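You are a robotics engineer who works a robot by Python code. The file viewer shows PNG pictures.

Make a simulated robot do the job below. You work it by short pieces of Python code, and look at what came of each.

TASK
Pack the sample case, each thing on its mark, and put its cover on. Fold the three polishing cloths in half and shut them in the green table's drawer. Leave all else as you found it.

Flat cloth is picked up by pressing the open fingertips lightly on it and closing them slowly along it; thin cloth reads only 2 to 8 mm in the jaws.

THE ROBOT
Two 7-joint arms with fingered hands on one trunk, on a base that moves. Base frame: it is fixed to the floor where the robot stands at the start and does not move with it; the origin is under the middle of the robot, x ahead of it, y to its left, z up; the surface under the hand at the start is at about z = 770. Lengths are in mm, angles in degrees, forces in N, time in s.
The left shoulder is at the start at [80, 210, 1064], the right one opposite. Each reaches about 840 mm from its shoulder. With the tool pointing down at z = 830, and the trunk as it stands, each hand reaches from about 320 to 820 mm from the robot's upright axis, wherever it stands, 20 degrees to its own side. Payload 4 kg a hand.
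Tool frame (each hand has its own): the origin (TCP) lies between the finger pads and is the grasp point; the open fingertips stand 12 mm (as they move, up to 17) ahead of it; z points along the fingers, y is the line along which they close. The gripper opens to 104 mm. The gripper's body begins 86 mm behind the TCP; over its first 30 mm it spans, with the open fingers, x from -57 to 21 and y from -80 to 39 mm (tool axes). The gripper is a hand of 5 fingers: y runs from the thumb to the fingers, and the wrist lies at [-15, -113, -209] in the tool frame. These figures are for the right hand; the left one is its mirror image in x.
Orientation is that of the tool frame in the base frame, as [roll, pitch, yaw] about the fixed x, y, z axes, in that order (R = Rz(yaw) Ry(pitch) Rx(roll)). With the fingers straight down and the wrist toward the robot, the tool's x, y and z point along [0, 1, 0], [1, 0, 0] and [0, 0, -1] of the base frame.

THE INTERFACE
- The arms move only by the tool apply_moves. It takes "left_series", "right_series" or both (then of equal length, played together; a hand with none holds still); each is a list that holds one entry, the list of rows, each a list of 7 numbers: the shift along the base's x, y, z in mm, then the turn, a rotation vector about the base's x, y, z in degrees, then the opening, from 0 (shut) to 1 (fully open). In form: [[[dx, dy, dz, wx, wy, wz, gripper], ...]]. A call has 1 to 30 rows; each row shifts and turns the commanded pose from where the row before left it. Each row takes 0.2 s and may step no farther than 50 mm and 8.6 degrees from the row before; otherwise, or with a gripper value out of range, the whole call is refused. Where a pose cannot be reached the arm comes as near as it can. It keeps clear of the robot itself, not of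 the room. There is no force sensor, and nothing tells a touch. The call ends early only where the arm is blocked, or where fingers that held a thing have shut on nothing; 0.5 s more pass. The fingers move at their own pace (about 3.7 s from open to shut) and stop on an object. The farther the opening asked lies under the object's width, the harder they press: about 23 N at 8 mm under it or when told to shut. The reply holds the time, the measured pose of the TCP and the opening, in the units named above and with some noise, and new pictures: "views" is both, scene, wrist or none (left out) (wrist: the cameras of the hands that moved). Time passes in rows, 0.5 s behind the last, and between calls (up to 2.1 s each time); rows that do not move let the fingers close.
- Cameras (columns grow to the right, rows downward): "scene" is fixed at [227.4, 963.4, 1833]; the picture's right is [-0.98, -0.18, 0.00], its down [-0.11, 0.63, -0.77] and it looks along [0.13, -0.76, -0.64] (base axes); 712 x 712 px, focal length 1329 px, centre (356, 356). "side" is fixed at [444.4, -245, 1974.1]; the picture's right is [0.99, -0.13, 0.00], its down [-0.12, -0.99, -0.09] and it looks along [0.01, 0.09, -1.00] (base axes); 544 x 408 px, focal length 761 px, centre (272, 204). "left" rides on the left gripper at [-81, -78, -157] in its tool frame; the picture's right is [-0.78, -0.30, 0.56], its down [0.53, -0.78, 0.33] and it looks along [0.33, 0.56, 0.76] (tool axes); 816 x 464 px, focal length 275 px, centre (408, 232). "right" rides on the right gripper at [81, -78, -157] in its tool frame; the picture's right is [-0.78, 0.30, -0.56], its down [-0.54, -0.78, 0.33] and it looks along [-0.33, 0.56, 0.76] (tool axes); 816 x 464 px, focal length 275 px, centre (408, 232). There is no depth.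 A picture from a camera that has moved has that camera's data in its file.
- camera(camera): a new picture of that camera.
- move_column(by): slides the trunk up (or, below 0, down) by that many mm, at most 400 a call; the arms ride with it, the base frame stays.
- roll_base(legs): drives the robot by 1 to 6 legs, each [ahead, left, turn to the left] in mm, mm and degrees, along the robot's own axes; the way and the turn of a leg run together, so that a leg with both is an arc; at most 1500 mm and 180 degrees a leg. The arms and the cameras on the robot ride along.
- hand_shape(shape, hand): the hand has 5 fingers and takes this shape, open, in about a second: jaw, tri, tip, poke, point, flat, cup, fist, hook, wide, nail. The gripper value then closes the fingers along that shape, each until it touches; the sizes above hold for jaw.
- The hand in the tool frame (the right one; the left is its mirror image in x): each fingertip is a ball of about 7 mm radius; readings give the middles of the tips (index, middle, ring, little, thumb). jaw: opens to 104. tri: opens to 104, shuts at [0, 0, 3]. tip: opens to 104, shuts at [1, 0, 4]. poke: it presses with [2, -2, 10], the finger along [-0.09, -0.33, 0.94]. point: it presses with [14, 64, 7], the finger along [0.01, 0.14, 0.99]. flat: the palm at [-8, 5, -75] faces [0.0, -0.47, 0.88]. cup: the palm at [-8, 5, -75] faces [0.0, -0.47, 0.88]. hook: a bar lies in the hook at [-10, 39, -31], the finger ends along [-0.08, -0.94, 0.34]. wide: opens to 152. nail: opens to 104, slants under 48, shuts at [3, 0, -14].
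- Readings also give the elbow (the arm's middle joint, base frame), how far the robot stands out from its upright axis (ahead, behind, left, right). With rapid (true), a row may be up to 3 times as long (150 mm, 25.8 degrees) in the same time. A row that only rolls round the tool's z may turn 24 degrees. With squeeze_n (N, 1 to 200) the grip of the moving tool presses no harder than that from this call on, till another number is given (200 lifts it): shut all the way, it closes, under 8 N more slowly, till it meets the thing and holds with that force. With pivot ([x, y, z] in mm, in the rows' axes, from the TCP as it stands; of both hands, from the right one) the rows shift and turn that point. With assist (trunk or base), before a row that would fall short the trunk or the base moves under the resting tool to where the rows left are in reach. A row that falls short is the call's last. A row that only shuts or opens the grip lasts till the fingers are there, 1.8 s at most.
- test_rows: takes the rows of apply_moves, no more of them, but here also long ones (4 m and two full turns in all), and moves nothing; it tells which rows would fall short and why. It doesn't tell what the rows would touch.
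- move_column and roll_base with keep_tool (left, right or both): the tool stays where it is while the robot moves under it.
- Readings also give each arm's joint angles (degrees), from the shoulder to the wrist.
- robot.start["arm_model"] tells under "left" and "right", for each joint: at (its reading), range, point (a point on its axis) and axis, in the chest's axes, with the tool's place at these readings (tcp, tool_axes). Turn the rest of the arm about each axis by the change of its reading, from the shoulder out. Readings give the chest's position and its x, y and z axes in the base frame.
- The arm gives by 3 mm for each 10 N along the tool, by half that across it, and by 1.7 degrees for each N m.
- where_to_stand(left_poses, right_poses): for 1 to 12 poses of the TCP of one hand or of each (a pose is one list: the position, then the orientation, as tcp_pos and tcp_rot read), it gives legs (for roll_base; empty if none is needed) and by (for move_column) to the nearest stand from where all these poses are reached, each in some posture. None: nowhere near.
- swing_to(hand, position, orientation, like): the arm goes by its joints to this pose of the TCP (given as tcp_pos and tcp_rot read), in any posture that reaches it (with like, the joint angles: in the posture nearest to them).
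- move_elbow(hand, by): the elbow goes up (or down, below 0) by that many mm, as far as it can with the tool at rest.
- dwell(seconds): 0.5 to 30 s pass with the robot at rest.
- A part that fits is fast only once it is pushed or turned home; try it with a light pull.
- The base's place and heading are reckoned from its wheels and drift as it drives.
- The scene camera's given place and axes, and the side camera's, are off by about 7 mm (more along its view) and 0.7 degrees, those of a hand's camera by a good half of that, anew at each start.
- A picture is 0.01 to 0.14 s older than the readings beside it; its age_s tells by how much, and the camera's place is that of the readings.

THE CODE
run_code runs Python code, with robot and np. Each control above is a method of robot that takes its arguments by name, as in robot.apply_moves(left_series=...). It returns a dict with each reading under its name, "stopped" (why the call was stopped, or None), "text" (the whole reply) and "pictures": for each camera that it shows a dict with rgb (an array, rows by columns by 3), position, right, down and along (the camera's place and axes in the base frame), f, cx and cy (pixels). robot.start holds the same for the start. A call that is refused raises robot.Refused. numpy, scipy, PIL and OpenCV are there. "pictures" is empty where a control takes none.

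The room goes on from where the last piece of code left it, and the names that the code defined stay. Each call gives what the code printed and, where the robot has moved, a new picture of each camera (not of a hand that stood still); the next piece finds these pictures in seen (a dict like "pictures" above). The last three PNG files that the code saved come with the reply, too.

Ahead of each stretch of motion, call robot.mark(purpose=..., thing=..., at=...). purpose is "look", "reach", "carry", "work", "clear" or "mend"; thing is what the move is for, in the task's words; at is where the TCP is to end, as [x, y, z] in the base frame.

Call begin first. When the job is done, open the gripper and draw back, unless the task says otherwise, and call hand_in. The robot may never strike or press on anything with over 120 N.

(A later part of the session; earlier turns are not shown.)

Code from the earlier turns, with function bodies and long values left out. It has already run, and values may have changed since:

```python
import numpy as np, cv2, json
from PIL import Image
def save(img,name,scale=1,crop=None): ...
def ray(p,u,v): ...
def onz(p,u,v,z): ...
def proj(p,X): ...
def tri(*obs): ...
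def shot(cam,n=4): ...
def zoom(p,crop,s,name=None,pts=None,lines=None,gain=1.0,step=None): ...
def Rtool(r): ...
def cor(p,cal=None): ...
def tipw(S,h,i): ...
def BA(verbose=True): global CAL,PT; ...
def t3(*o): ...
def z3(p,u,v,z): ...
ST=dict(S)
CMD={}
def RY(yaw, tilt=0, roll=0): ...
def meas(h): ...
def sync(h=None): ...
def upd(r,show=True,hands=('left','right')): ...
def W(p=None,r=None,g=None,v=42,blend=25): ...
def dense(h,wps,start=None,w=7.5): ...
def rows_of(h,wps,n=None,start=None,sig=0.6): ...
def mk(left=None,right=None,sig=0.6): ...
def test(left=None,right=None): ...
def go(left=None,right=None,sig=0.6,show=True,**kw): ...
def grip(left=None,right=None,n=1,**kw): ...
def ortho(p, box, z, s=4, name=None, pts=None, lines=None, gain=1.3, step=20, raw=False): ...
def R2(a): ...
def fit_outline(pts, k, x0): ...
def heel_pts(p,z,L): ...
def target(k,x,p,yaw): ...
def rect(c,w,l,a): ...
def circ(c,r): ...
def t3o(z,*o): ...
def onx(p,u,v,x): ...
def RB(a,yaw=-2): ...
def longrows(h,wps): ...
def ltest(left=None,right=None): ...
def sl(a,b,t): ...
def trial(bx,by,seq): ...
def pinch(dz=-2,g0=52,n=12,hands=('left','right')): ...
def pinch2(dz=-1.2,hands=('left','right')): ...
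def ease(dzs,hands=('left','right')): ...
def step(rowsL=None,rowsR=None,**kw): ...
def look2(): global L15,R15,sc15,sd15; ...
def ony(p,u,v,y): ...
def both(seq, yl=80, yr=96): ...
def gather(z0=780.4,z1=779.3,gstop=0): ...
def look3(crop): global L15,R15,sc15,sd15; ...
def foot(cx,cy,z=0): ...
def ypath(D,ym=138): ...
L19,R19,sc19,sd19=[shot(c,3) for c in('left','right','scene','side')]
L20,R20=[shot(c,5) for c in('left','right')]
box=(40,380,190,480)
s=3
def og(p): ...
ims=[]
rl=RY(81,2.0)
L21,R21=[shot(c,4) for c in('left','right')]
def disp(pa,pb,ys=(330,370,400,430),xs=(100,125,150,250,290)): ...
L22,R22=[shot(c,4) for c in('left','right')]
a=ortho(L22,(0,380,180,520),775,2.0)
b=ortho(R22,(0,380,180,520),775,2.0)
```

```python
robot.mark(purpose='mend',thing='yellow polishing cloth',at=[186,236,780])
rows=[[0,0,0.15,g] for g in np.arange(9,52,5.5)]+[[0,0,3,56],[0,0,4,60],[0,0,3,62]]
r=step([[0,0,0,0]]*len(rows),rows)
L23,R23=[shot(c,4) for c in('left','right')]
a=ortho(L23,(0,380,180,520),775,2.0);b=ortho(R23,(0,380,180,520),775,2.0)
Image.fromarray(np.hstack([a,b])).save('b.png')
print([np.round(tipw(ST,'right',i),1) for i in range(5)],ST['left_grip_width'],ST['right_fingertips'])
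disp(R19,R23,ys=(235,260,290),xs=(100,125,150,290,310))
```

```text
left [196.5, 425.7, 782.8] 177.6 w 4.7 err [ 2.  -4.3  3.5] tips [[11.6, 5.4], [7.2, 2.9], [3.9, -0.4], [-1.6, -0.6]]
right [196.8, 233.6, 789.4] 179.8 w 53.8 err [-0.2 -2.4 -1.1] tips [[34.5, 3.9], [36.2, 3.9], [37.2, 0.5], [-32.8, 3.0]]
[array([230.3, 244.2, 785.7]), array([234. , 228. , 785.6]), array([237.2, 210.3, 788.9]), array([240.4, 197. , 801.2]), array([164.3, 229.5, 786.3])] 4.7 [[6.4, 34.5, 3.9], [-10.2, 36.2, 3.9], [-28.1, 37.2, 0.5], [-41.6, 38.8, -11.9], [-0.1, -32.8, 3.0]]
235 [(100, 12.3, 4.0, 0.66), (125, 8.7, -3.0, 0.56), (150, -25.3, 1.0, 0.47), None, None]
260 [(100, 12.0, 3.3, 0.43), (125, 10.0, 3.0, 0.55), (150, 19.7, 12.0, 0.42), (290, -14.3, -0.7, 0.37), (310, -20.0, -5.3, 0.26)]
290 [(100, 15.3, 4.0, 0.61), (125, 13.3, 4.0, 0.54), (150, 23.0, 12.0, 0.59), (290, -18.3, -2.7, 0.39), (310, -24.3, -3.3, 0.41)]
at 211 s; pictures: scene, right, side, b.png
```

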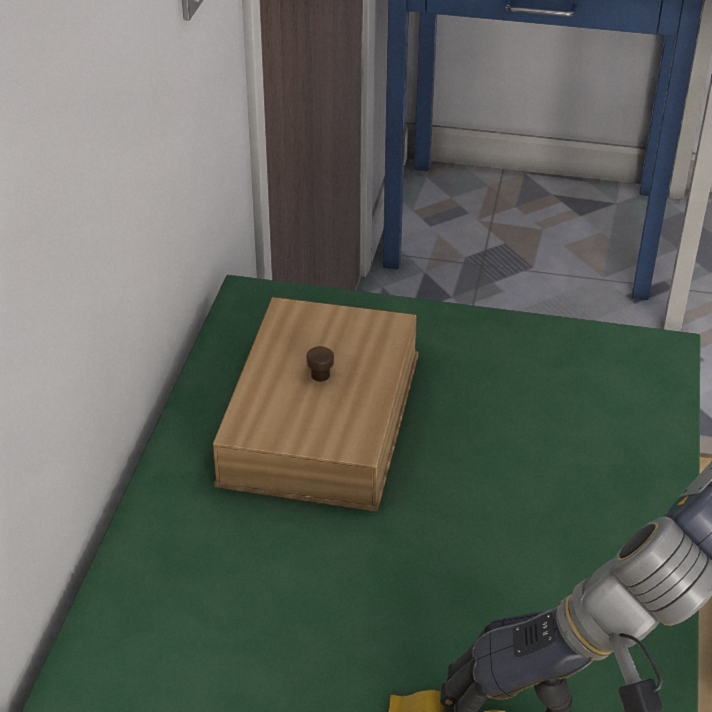

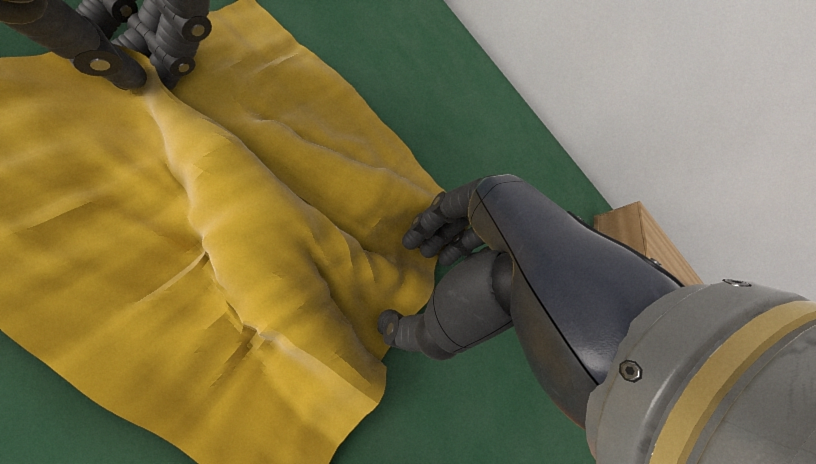

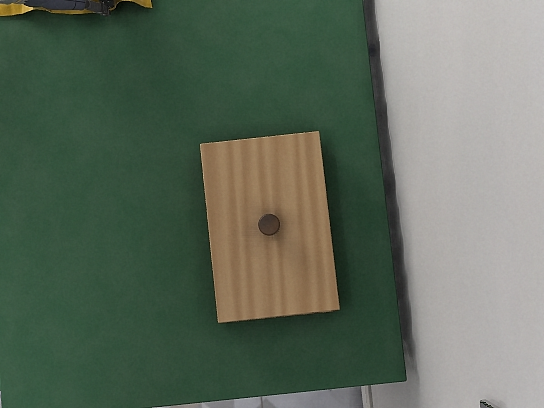

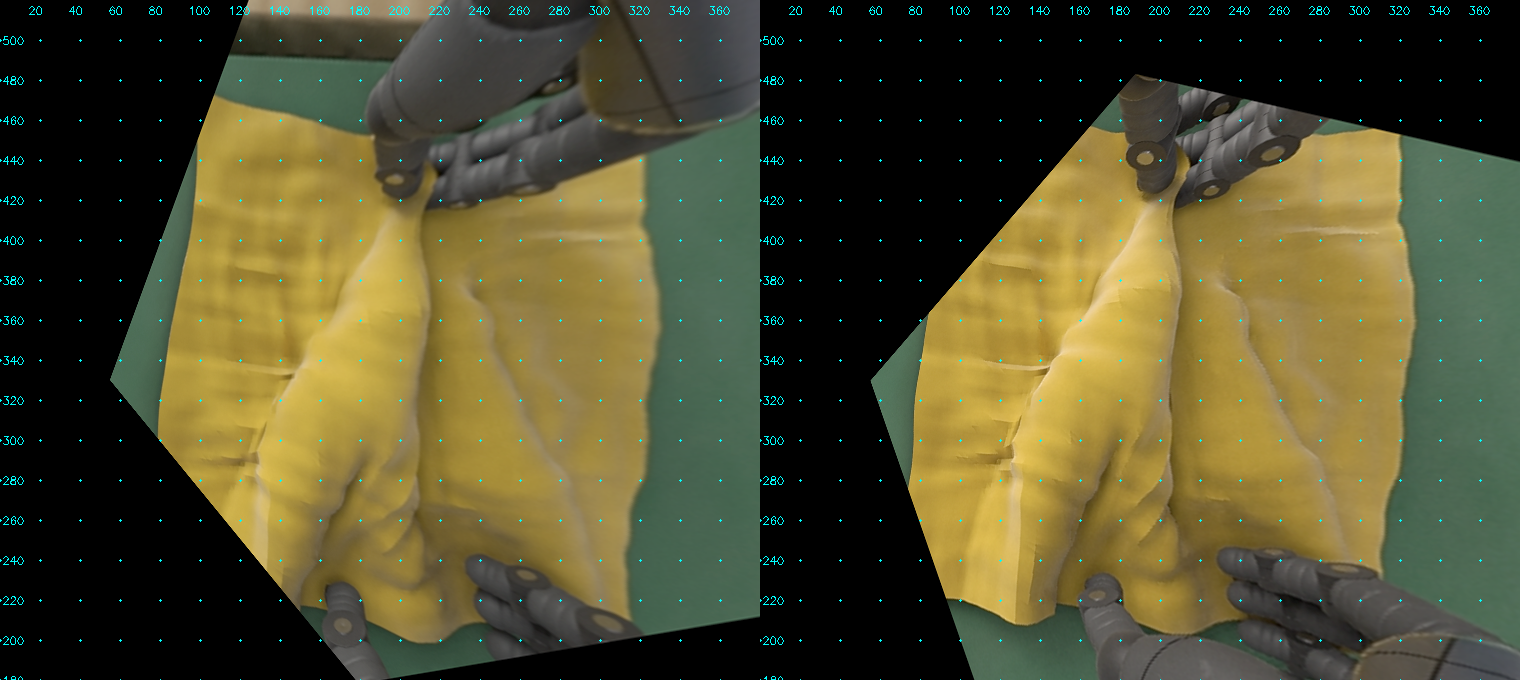

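```python
sd23=shot('side',6);sc23=shot('scene',3)
print(R23['position'],L23['position'],ST['right_grip_width'])
a=ortho(sd23,(40,340,170,250),775,4.0);b=ortho(sd19,(40,340,170,250),775,4.0);c=ortho(R23,(40,340,170,290),775,4.0);d=ortho(L23,(40,340,170,250),775,4.0)
Image.fromarray(np.vstack([b,a,c,d])).save('a.png')
```

```text
[109.1 303.5 947.2] [101.8 357.7 936.3] 53.8
at 211 s; pictures: a.png
```

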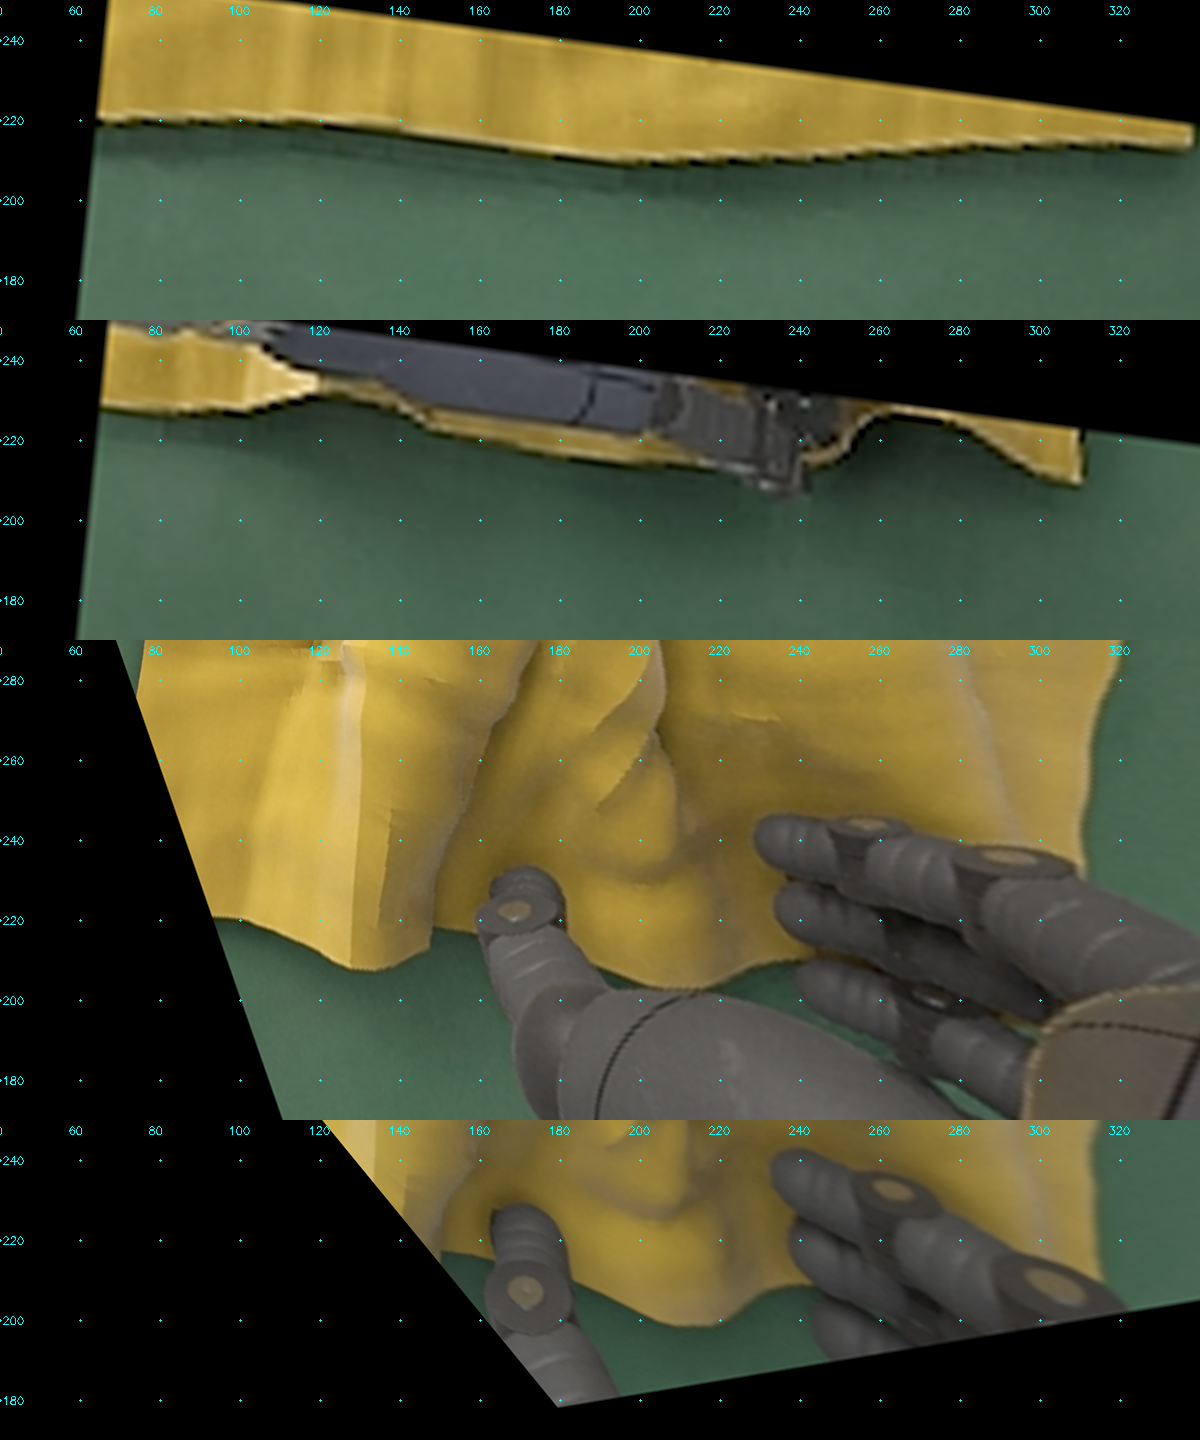

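```python
rr=RY(97,0.9)
go(right=[W([189,239,789.5],rr,53,v=5),W([189,239,780.6],rr,53,v=4)])
print([np.round(tipw(ST,'right',i),1) for i in range(5)])
gather()
print(ST['left_grip_width'],ST['right_grip_width'],ST['left_tcp_pos'],ST['right_tcp_pos'])
L24,R24,sd24=[shot(c,4) for c in('left','right','side')]
a=ortho(L24,(0,380,180,520),775,2.0);b=ortho(R24,(0,380,180,520),775,2.0)
Image.fromarray(np.hstack([a,b])).save('b.png')
a=ortho(sd24,(40,340,170,250),775,4.0);c=ortho(R24,(40,340,170,290),775,4.0);d=ortho(L24,(40,340,170,290),775,4.0)
Image.fromarray(np.vstack([a,c,d])).save('a.png')
print([np.round(tipw(ST,'right',i),1) for i in range(5)])
```

```text
right [189.4, 236.5, 782.3] [179.3, -0.4, 97.2] w 52.6 elb [-76.0, -28.0, 1106.0] q [-4.3, 73.9, -106.0, 46.7, 51.1, -45.6, 67.8]
t 212.4 chest [-442.7, 181.3, 1183.5] base [-445.4, 180.7, -0.3]
right err [ 0.4 -2.5  1.7] 0.5
[array([222.9, 247.2, 778.9]), array([224.6, 230.7, 778.8]), array([225.7, 212.2, 781.4]), array([230. , 200.2, 794.1]), array([155.8, 232.7, 778.6])]
left [196.2, 427.2, 782.7] 177.6 w 4.3 err [ 1.7 -2.8  3.4] tips [[12.1, 4.8], [5.9, 1.9], [3.9, -0.4], [-1.8, -1.1]]
right [190.4, 236.5, 781.6] 178.9 w 9.0 err [ 1.4 -2.5  2.3] tips [[12.9, 4.3], [12.9, 3.9], [8.8, 1.1], [-0.6, -1.0]]
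4.3 9.0 [196.2, 427.2, 782.7] [190.4, 236.5, 781.6]
[array([202.4, 245.6, 777.6]), array([204.6, 227.6, 777.9]), array([202.6, 210.3, 780.5]), array([204.9, 195.3, 793.9]), array([189.6, 237.8, 782.6])]
at 218 s; pictures: scene, right, side, b.png, a.png
```

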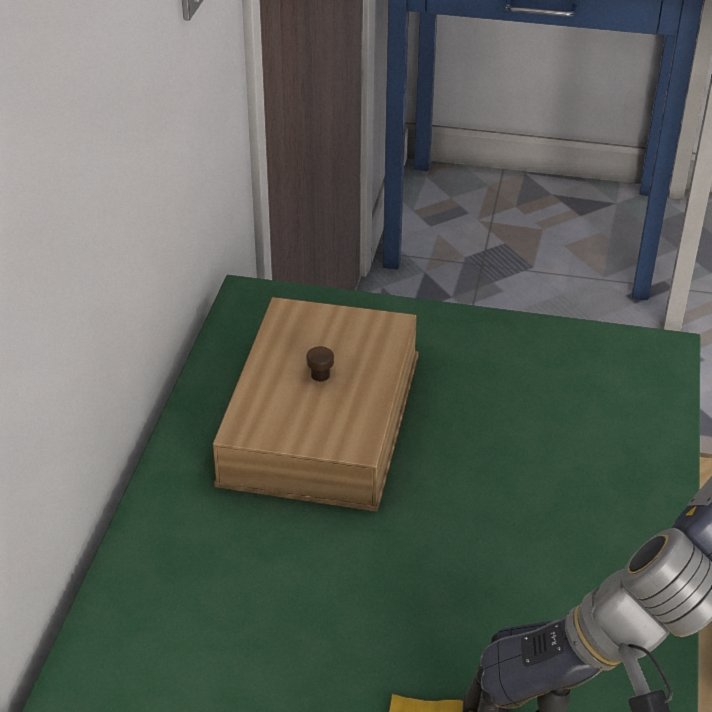

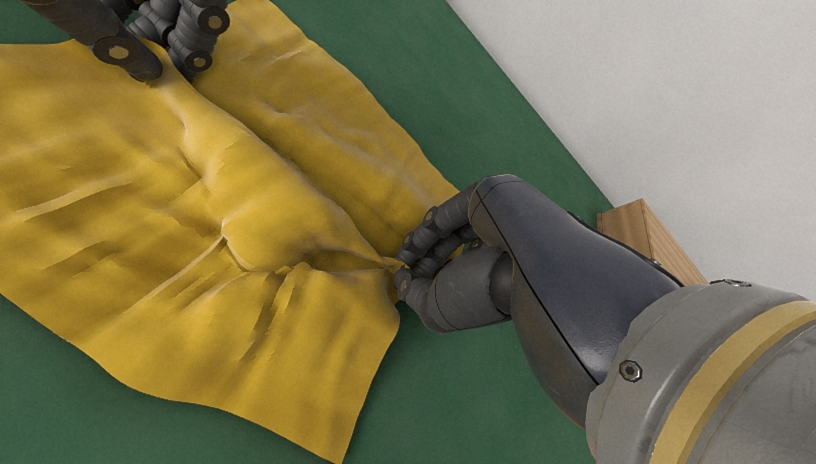

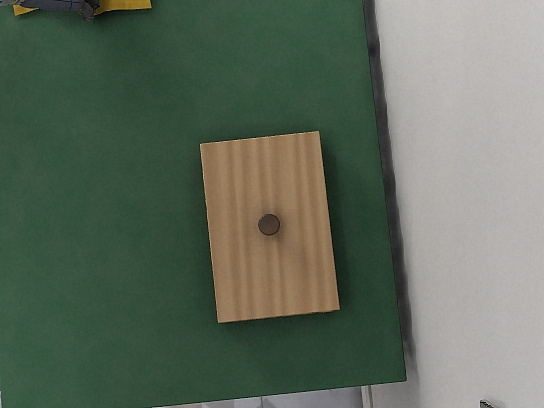

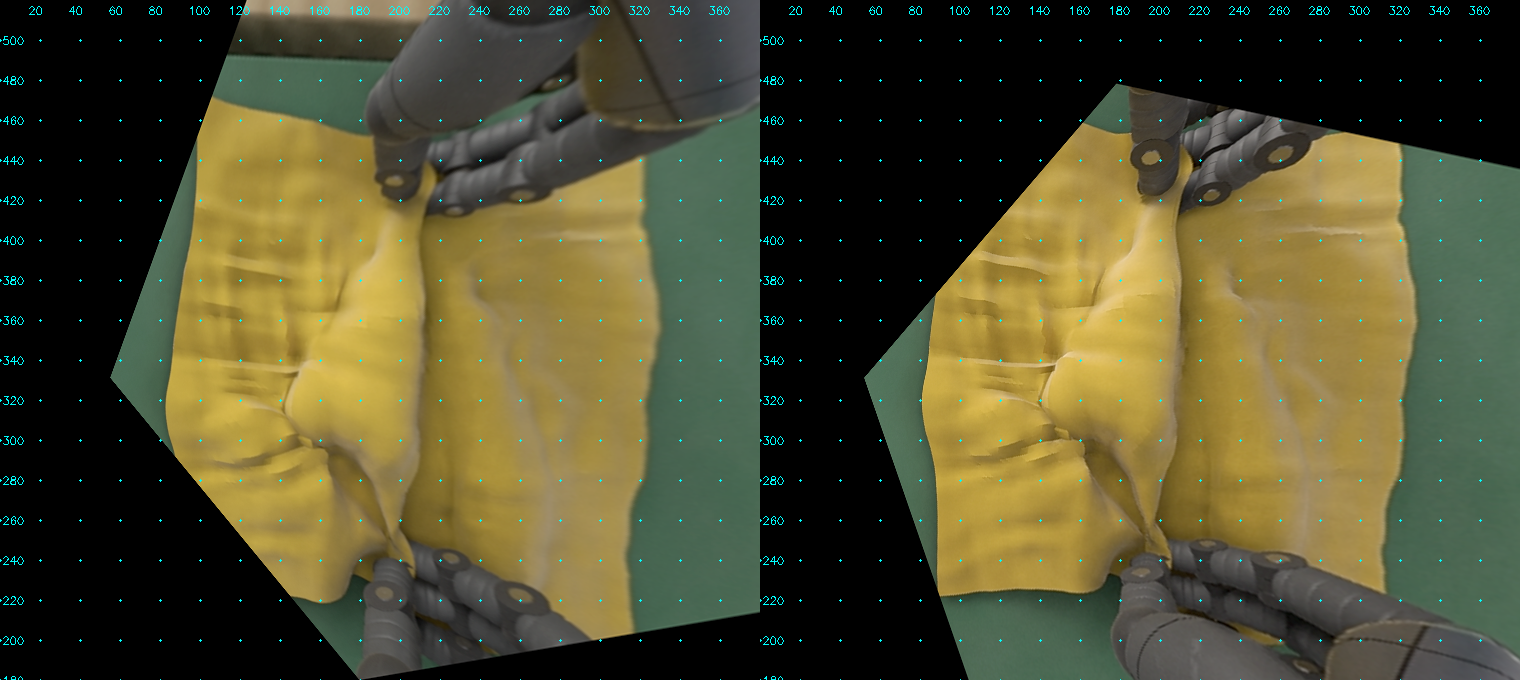

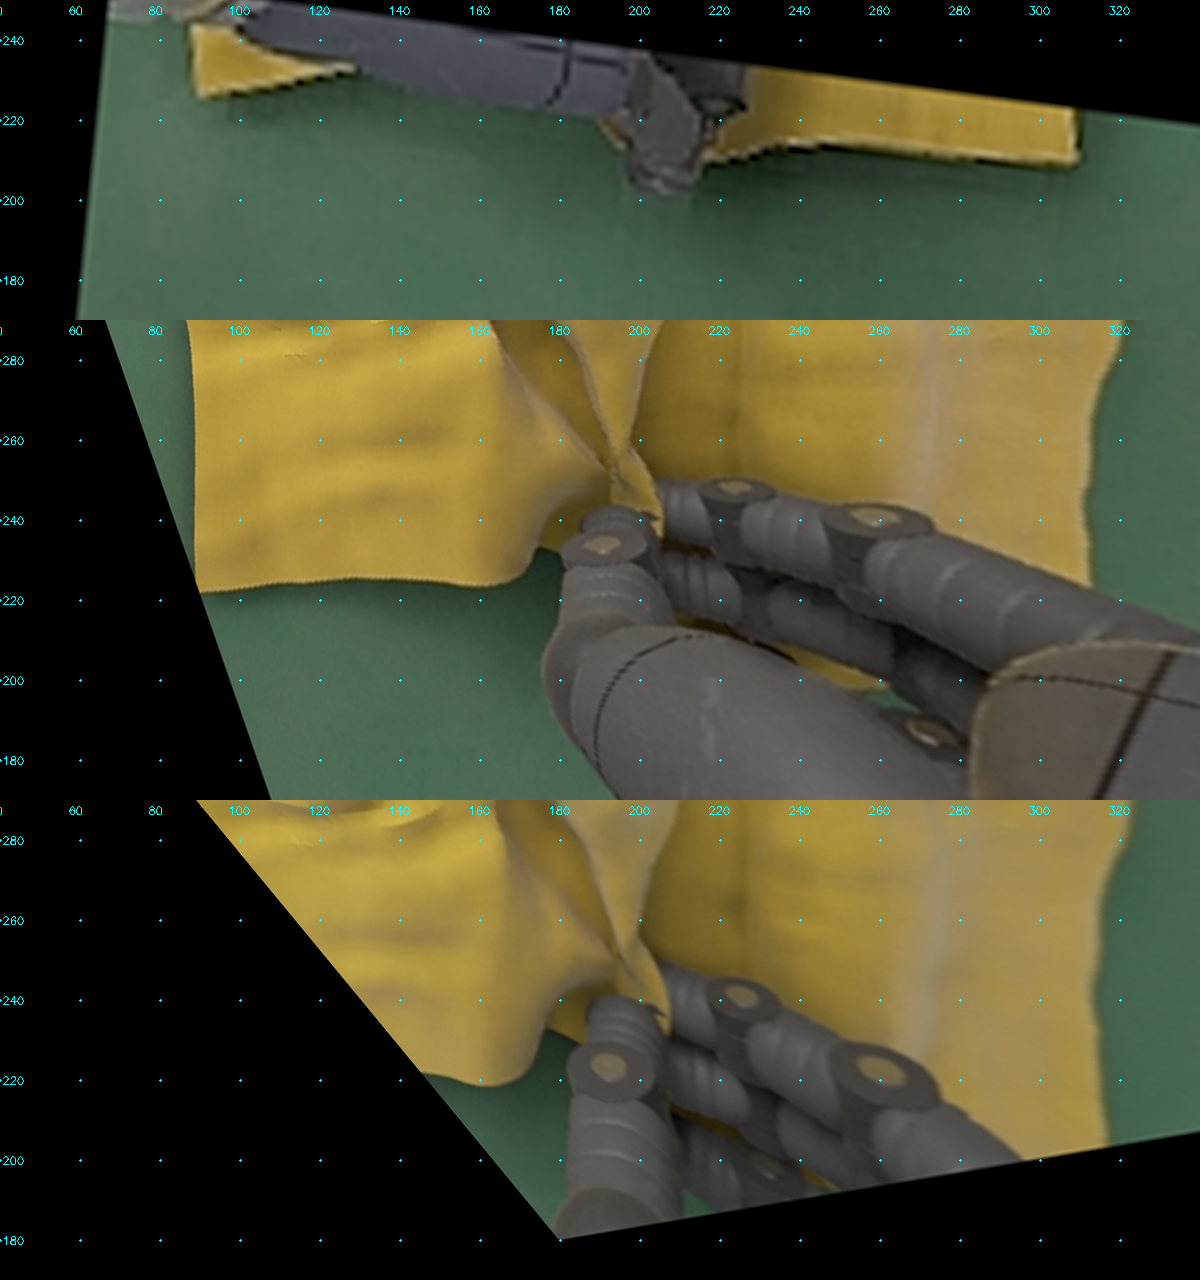

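```python
robot.mark(purpose='carry',thing='yellow polishing cloth',at=[-47,145,690])
pl=CMD['left'][0].copy();pr=CMD['right'][0].copy();print(pl,pr)
go(left=[W(pl+[0,0,18],v=7),W(pl+[-3,0,130],RY(81,0.5),v=20)],right=[W(pr+[0,0,18],v=7),W(pr+[-3,-1,130],RY(97,0.5),v=20)])
L25,R25,sc25,sd25=[shot(c,2) for c in('left','right','scene','side')]
print(ST['left_fingertips'],ST['right_fingertips'])
```

```text
[194.5 430.  779.3] [189.  239.  779.3]
left [192.2, 427.6, 908.6] [179.4, 0.1, 81.3] w 3.9 elb [-148.0, 304.0, 993.0] q [-18.0, 53.2, 47.6, 75.3, -15.7, -82.0, -37.6]
right [186.4, 236.1, 906.9] [179.7, -0.4, 97.1] w 7.0 elb [-67.0, -56.0, 1172.0] q [1.2, 87.2, -100.4, 59.8, 59.3, -58.5, 63.8]
t 220.2 chest [-441.2, 182.1, 1183.7] base [-445.4, 180.7, -0.3]
left err [ 0.7 -2.4 -0.7] 0.3
right err [ 0.4 -1.9 -2.4] 0.5
[[-8.4, 12.1, 4.8], [10.1, 5.9, 1.9], [27.8, 3.9, -0.4], [41.6, 5.2, -11.8], [-3.0, -0.5, -0.4]] [[5.3, 12.5, 4.2], [-11.1, 12.3, 3.8], [-27.3, 6.4, 1.6], [-42.9, 7.4, -12.2], [1.4, -0.6, -1.0]]
at 221 s; pictures: scene, right, left, side
```

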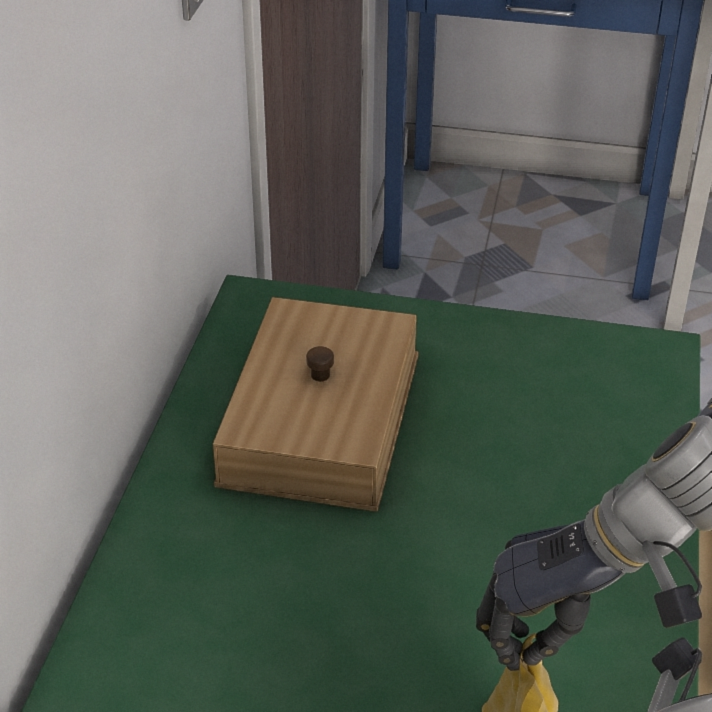

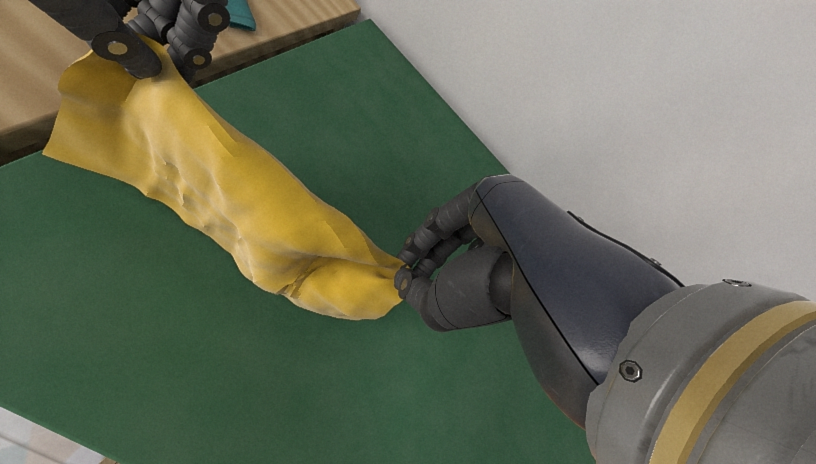

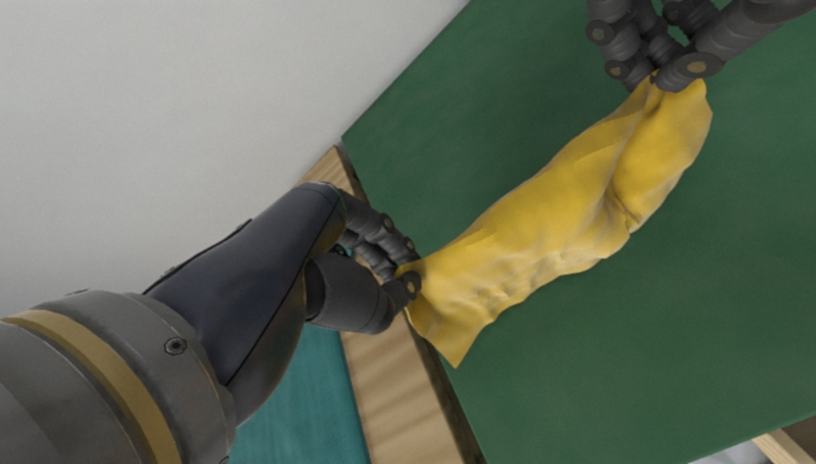

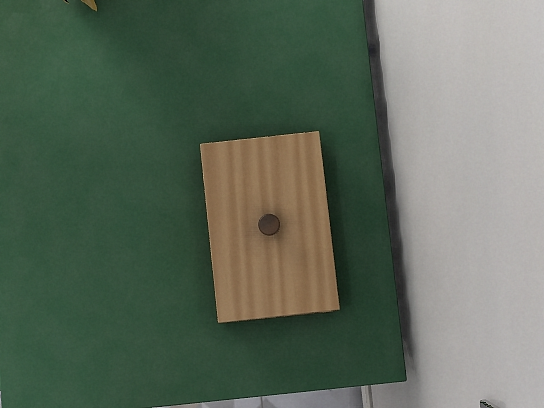

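```python
DH=np.array([np.sin(np.radians(2)),np.cos(np.radians(2)),0])*194
ym=143
seq=[(165,315,948,0,24),(90,200,955,0,28),(15,ym+20,955,0,28),(-55,ym+8,940,-6,28),(-135,ym+4,880,-12,24),(-192,ym+3,836,-12,16)]
seqb=[(-194,ym+3,820,-12,12),(-170,ym+2,798,-12,14),(-86,ym,718,-9,16),(-56,ym,696,-3,10),(-47,ym,690,1,6)]
ltest(**both(seq+seqb,81,97))
go(**both(seq[:2],81,97))
L26,R26,sc26,sd26=[shot(c,2) for c in('left','right','scene','side')]
zoom(sc26,(460,480,712,712),4,'a.png',gain=1.3)
a=zoom(L26,(380,40,760,400),2,gain=1.3);b=zoom(R26,(40,20,420,380),2,gain=1.3);Image.fromarray(np.hstack([a,b])).save('b.png')
```

```text
['every row is in reach', 'left fingertips at the last pose, as now bent (base frame): [[-32.0, 228.0, 684.0], [-35.0, 246.0, 687.0], [-35.0, 264.0, 689.0], [-32.0, 278.0, 701.0], [-44.0, 234.0, 690.0]]']
left [94.0, 293.9, 954.2] [-179.9, -0.2, 80.8] w 3.9 elb [-225.0, 242.0, 963.0] q [-42.8, 45.6, 44.2, 100.8, -23.4, -95.4, -21.8]
right [87.7, 101.3, 953.2] [-180.0, 0.0, 97.1] w 7.0 elb [-126.0, -206.0, 1217.0] q [32.3, 95.8, -99.0, 99.9, 58.8, -64.0, 70.7]
t 224.1 chest [-441.9, 181.0, 1183.1] base [-445.4, 180.7, -0.3]
left err [ 0.6 -3.  -0.8] 0.3
right err [ 1.1 -1.8 -1.8] 0.1
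at 225 s; pictures: scene, right, left, side, a.png, b.png
```

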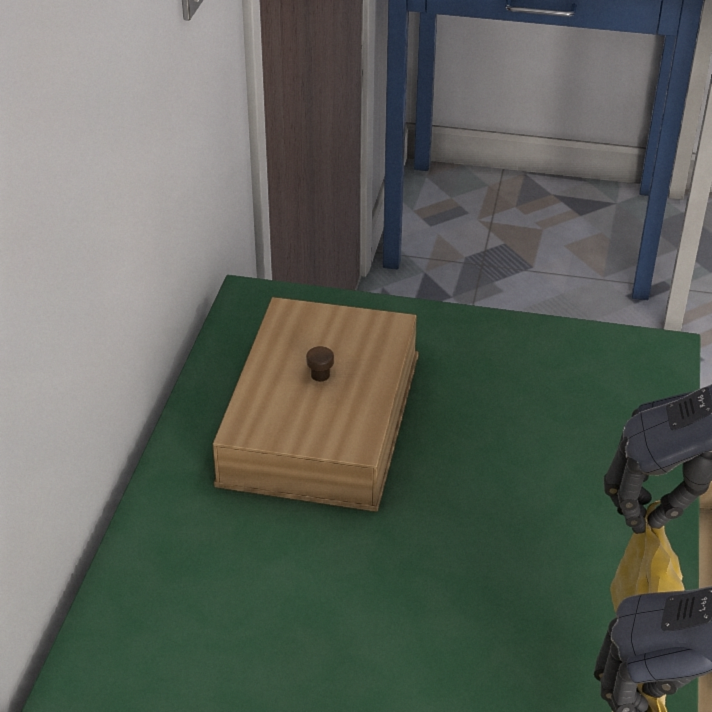

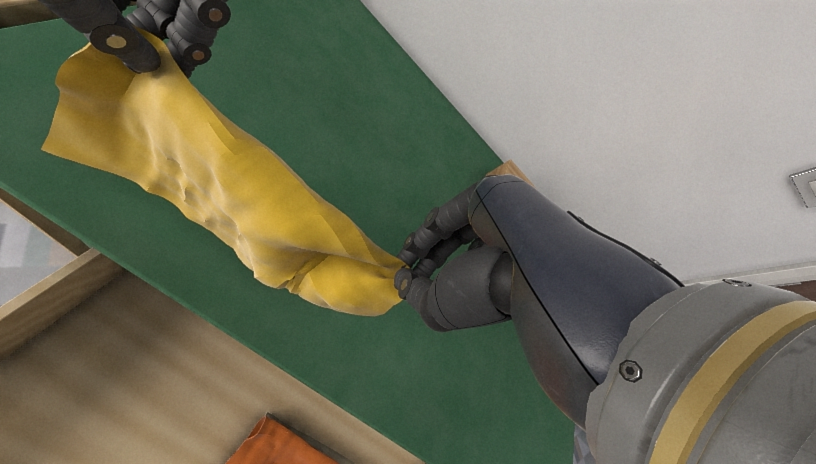

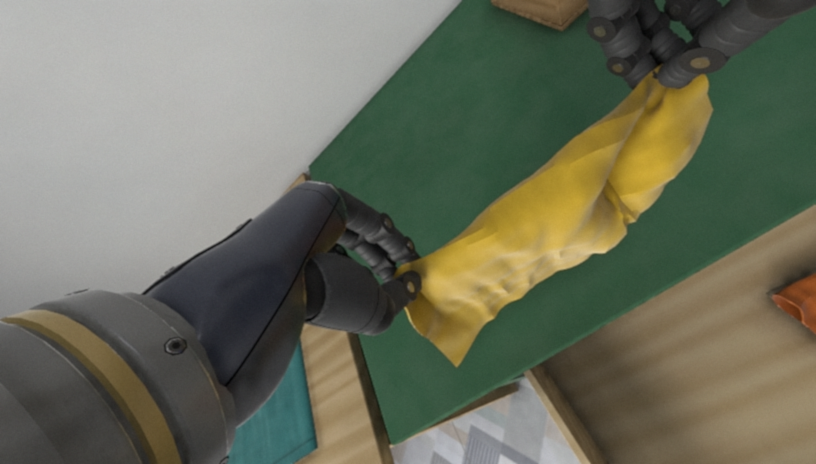

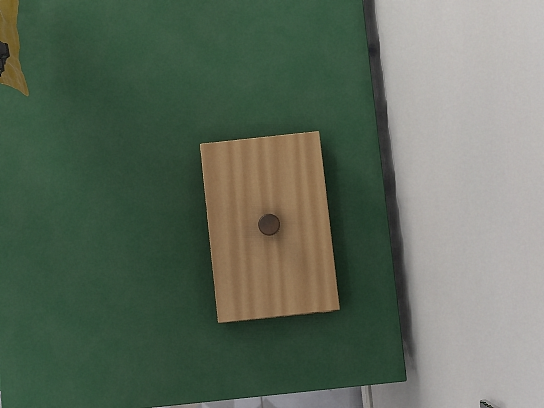

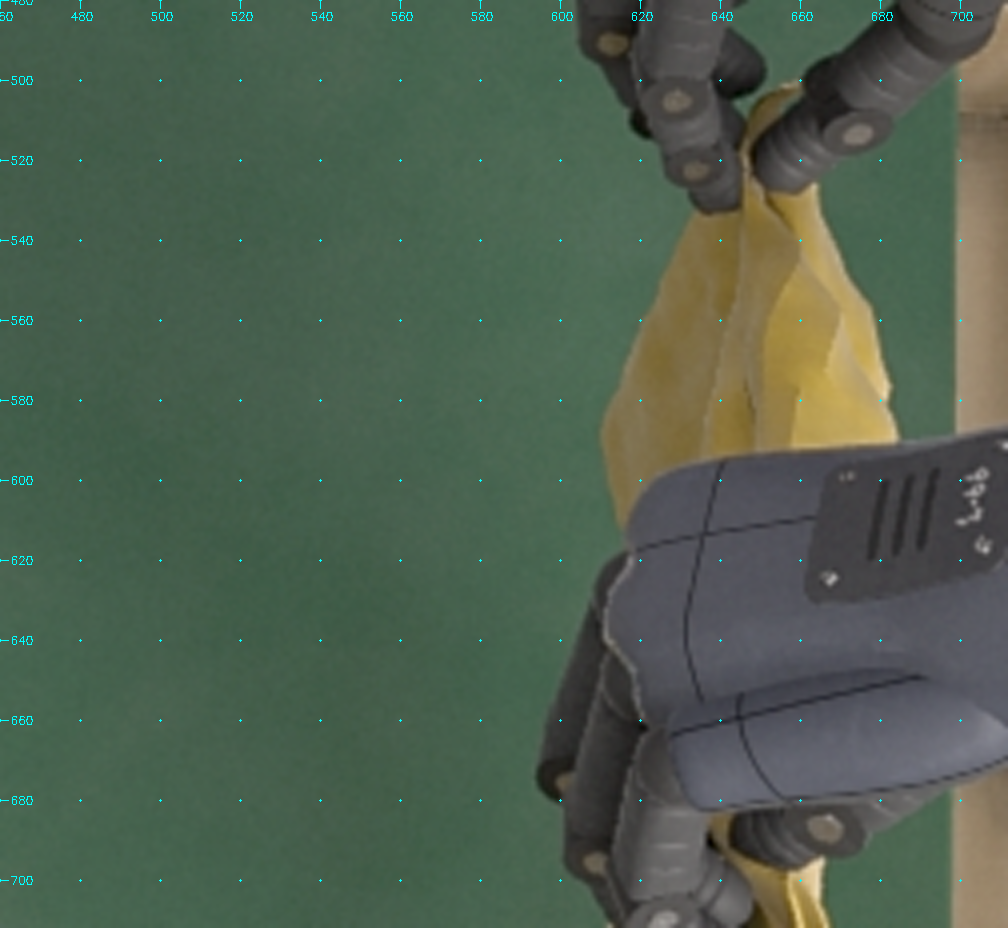

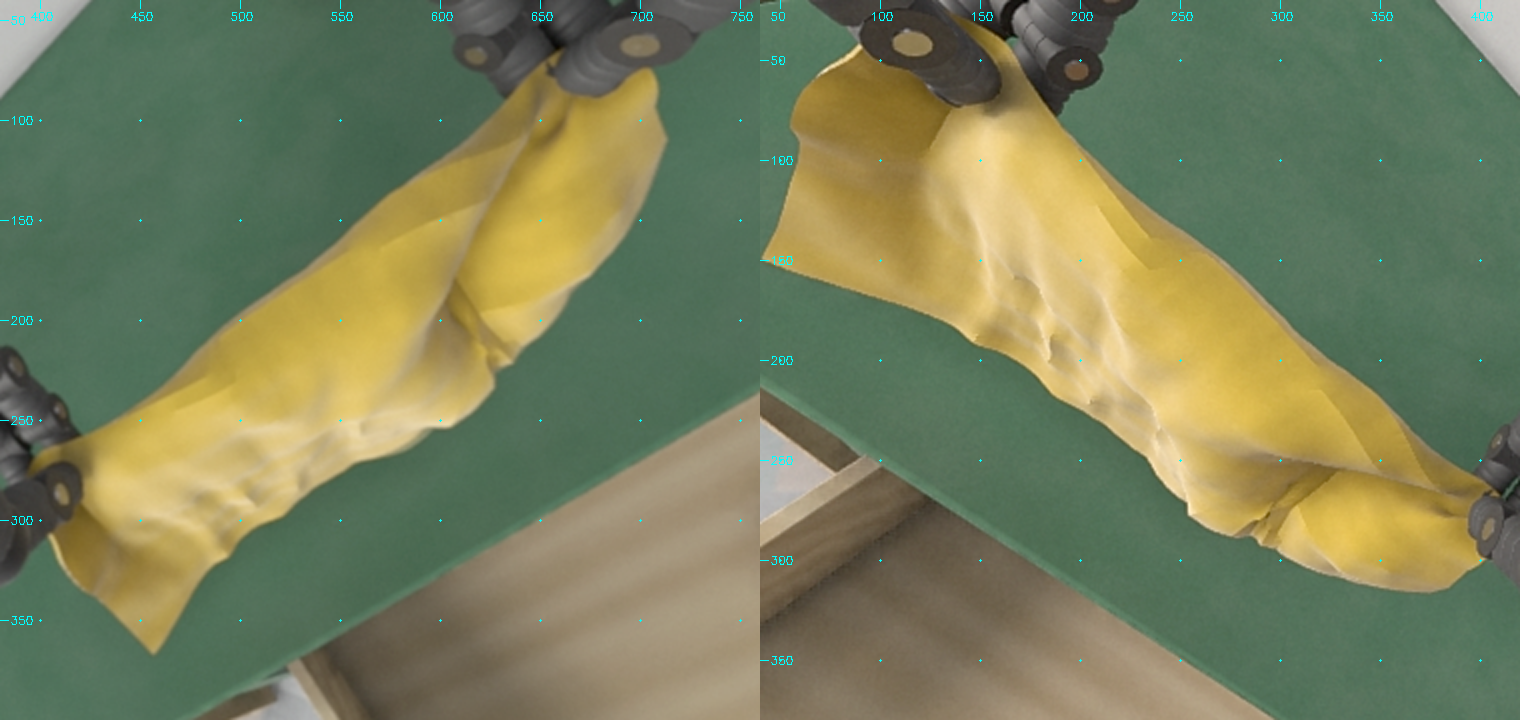

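```python
print('near-left',t3((L26,457,366),(R26,41,150)))
for z in (810,830,850): print(z,np.round(z3(sd26,28,96,z),1),np.round(z3(L26,457,366,z),1),np.round(z3(R26,41,150,z),1),np.round(z3(sc26,610,590,z),1))
zoom(sd26,(0,0,80,120),8,'a.png',gain=1.4)
print(ST['left_tcp_pos'],ST['right_tcp_pos'])
```

```text
near-left (array([ 47.6, 325.2, 870.7]), [1.2, 1.2])
810 [106.5  82.2 810. ] [ 60.1 350.6 810. ] [ 58.4 364.6 810. ] [111.6  70.  810. ]
830 [112.3  76.6 830. ] [ 56.4 342.3 830. ] [ 54.5 351.6 830. ] [113.7  87.5 830. ]
850 [118.2  71.  850. ] [ 52.6 333.9 850. ] [ 50.5 338.6 850. ] [115.8 105.1 850. ]
[94.0, 293.9, 954.2] [87.7, 101.3, 953.2]
at 225 s; pictures: a.png
```

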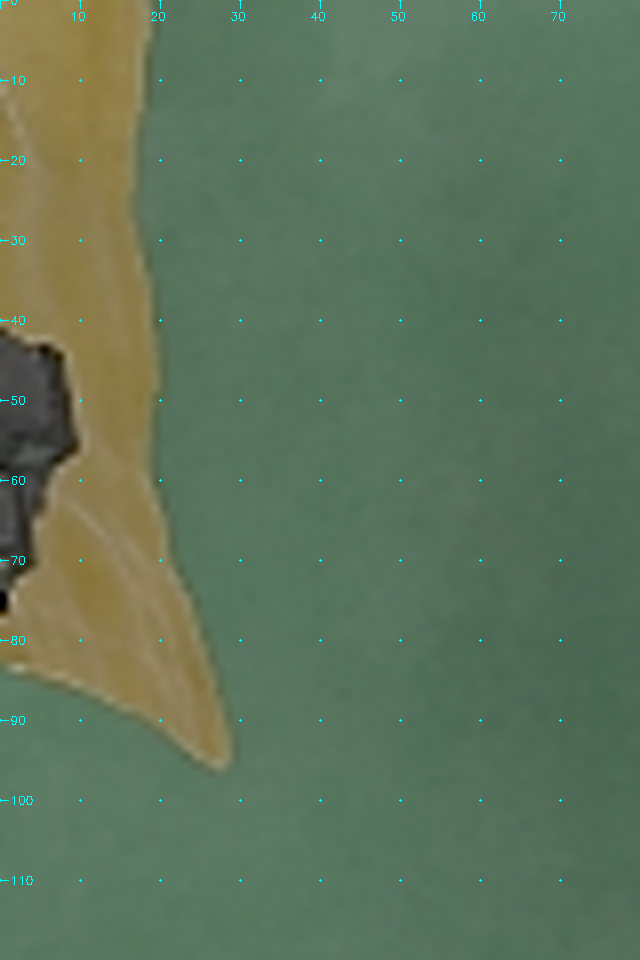

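```python
ym=148
seq=[(15,ym+20,952,0,28),(-55,ym+8,932,-6,28),(-125,ym+4,872,-12,24),(-160,ym+3,838,-12,18),(-201,ym+3,816,-12,14)]
seqb=[(-198,ym+3,801,-12,10),(-140,ym+2,784,-11,14),(-64,ym,703,-3,15),(-47,ym,691,1,6)]
ltest(**both(seq+seqb,81,97))
go(**both(seq,81,97))
L27,R27=[shot(c,2) for c in('left','right')]
a=zoom(L27,(380,20,816,420),1.8,gain=1.4);b=zoom(R27,(0,20,436,420),1.8,gain=1.4);Image.fromarray(np.hstack([a,b])).save('b.png')
```

```text
['every row is in reach', 'left fingertips at the last pose, as now bent (base frame): [[-32.0, 232.0, 685.0], [-36.0, 251.0, 688.0], [-35.0, 269.0, 690.0], [-32.0, 283.0, 702.0], [-45.0, 238.0, 691.0]]']
left [-197.4, 245.4, 815.1] [-168.2, 2.0, 81.2] w 0.0 elb [-377.0, 526.0, 915.0] q [-88.8, -23.3, 31.9, 132.1, -6.6, -94.7, 51.3]
right [-204.4, 52.6, 814.4] [-168.0, -1.7, 96.7] w 7.0 elb [-187.0, -258.0, 1108.0] q [49.1, 72.5, -140.0, 137.8, 13.8, -77.6, 103.9]
t 228.5 chest [-443.7, 181.3, 1183.4] base [-445.4, 180.7, -0.3]
left err [ 0.2 -2.5 -0.9] 0.1
right err [-0.  -1.5 -1.6] 0.3
at 230 s; pictures: scene, right, left, side, b.png
```

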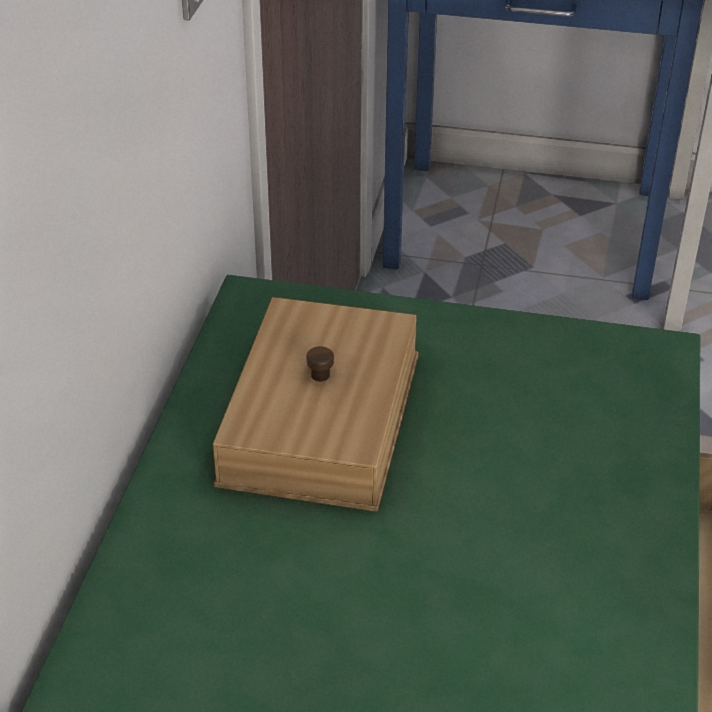

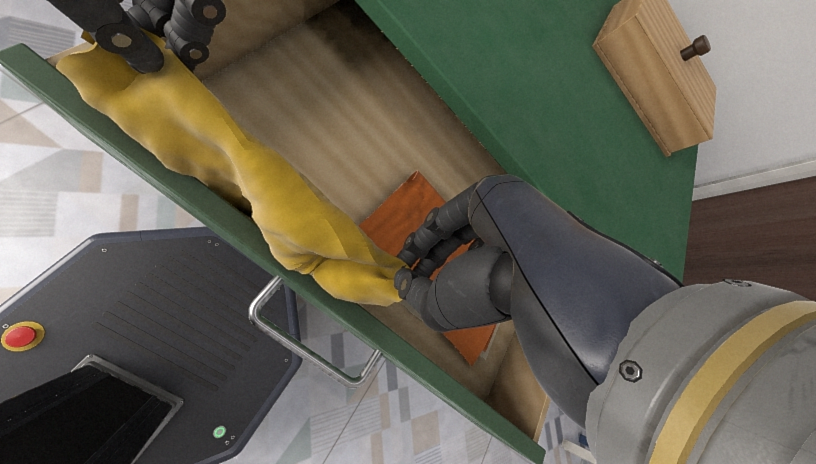

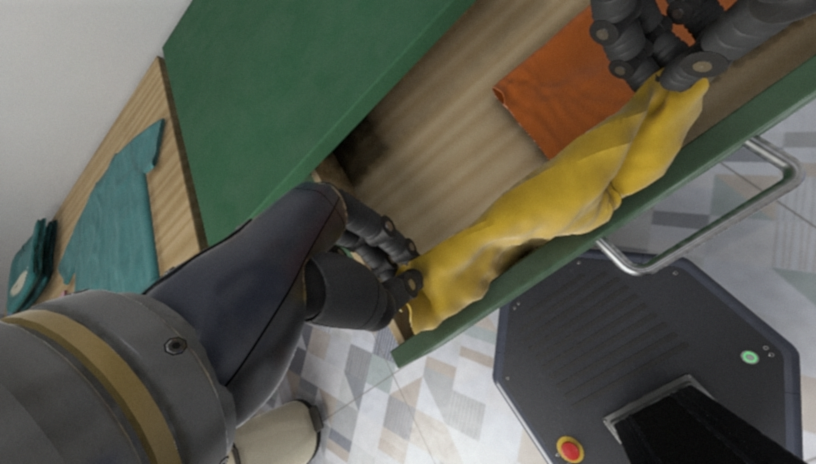

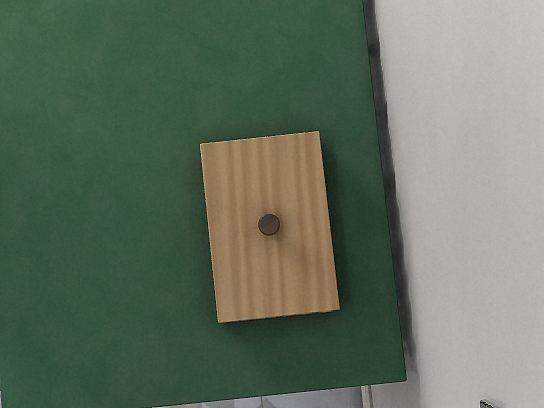

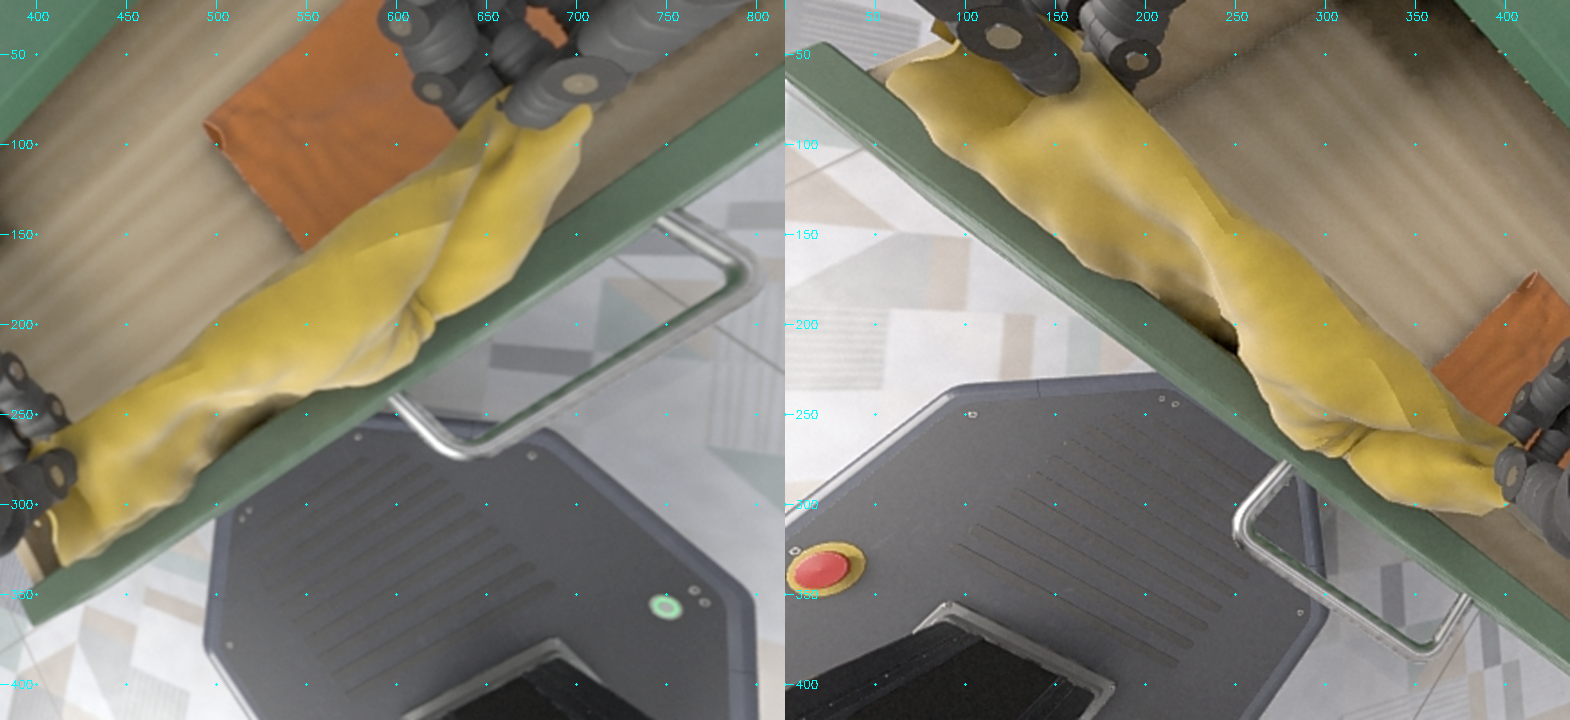

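```python
go(**both([(-198,ym+3,801,-12,10),(-140,ym+2,784,-11,14),(-108,ym+1,750,-8,14)],81,97))
L28,R28=[shot(c,2) for c in('left','right')]
a=zoom(L28,(380,20,816,464),1.8,gain=1.4);b=zoom(R28,(0,20,436,464),1.8,gain=1.4);Image.fromarray(np.hstack([a,b])).save('b.png')
```

```text
left [-104.3, 244.0, 749.2] [-171.7, 1.0, 80.8] w 0.0 elb [-383.0, 490.0, 900.0] q [-87.2, -16.6, 44.5, 112.5, -4.9, -76.6, 37.9]
right [-111.4, 50.0, 748.1] [-171.8, -1.2, 97.0] w 7.0 elb [-182.0, -251.0, 1100.0] q [47.4, 71.0, -137.1, 117.2, 13.7, -61.0, 98.4]
t 232.2 chest [-443.1, 181.1, 1183.6] base [-445.4, 180.7, -0.3]
left err [ 0.3 -1.9 -0.8] 0.6
right err [-0.  -2.1 -1.9] 0.4
at 232 s; pictures: scene, right, left, side, b.png
```

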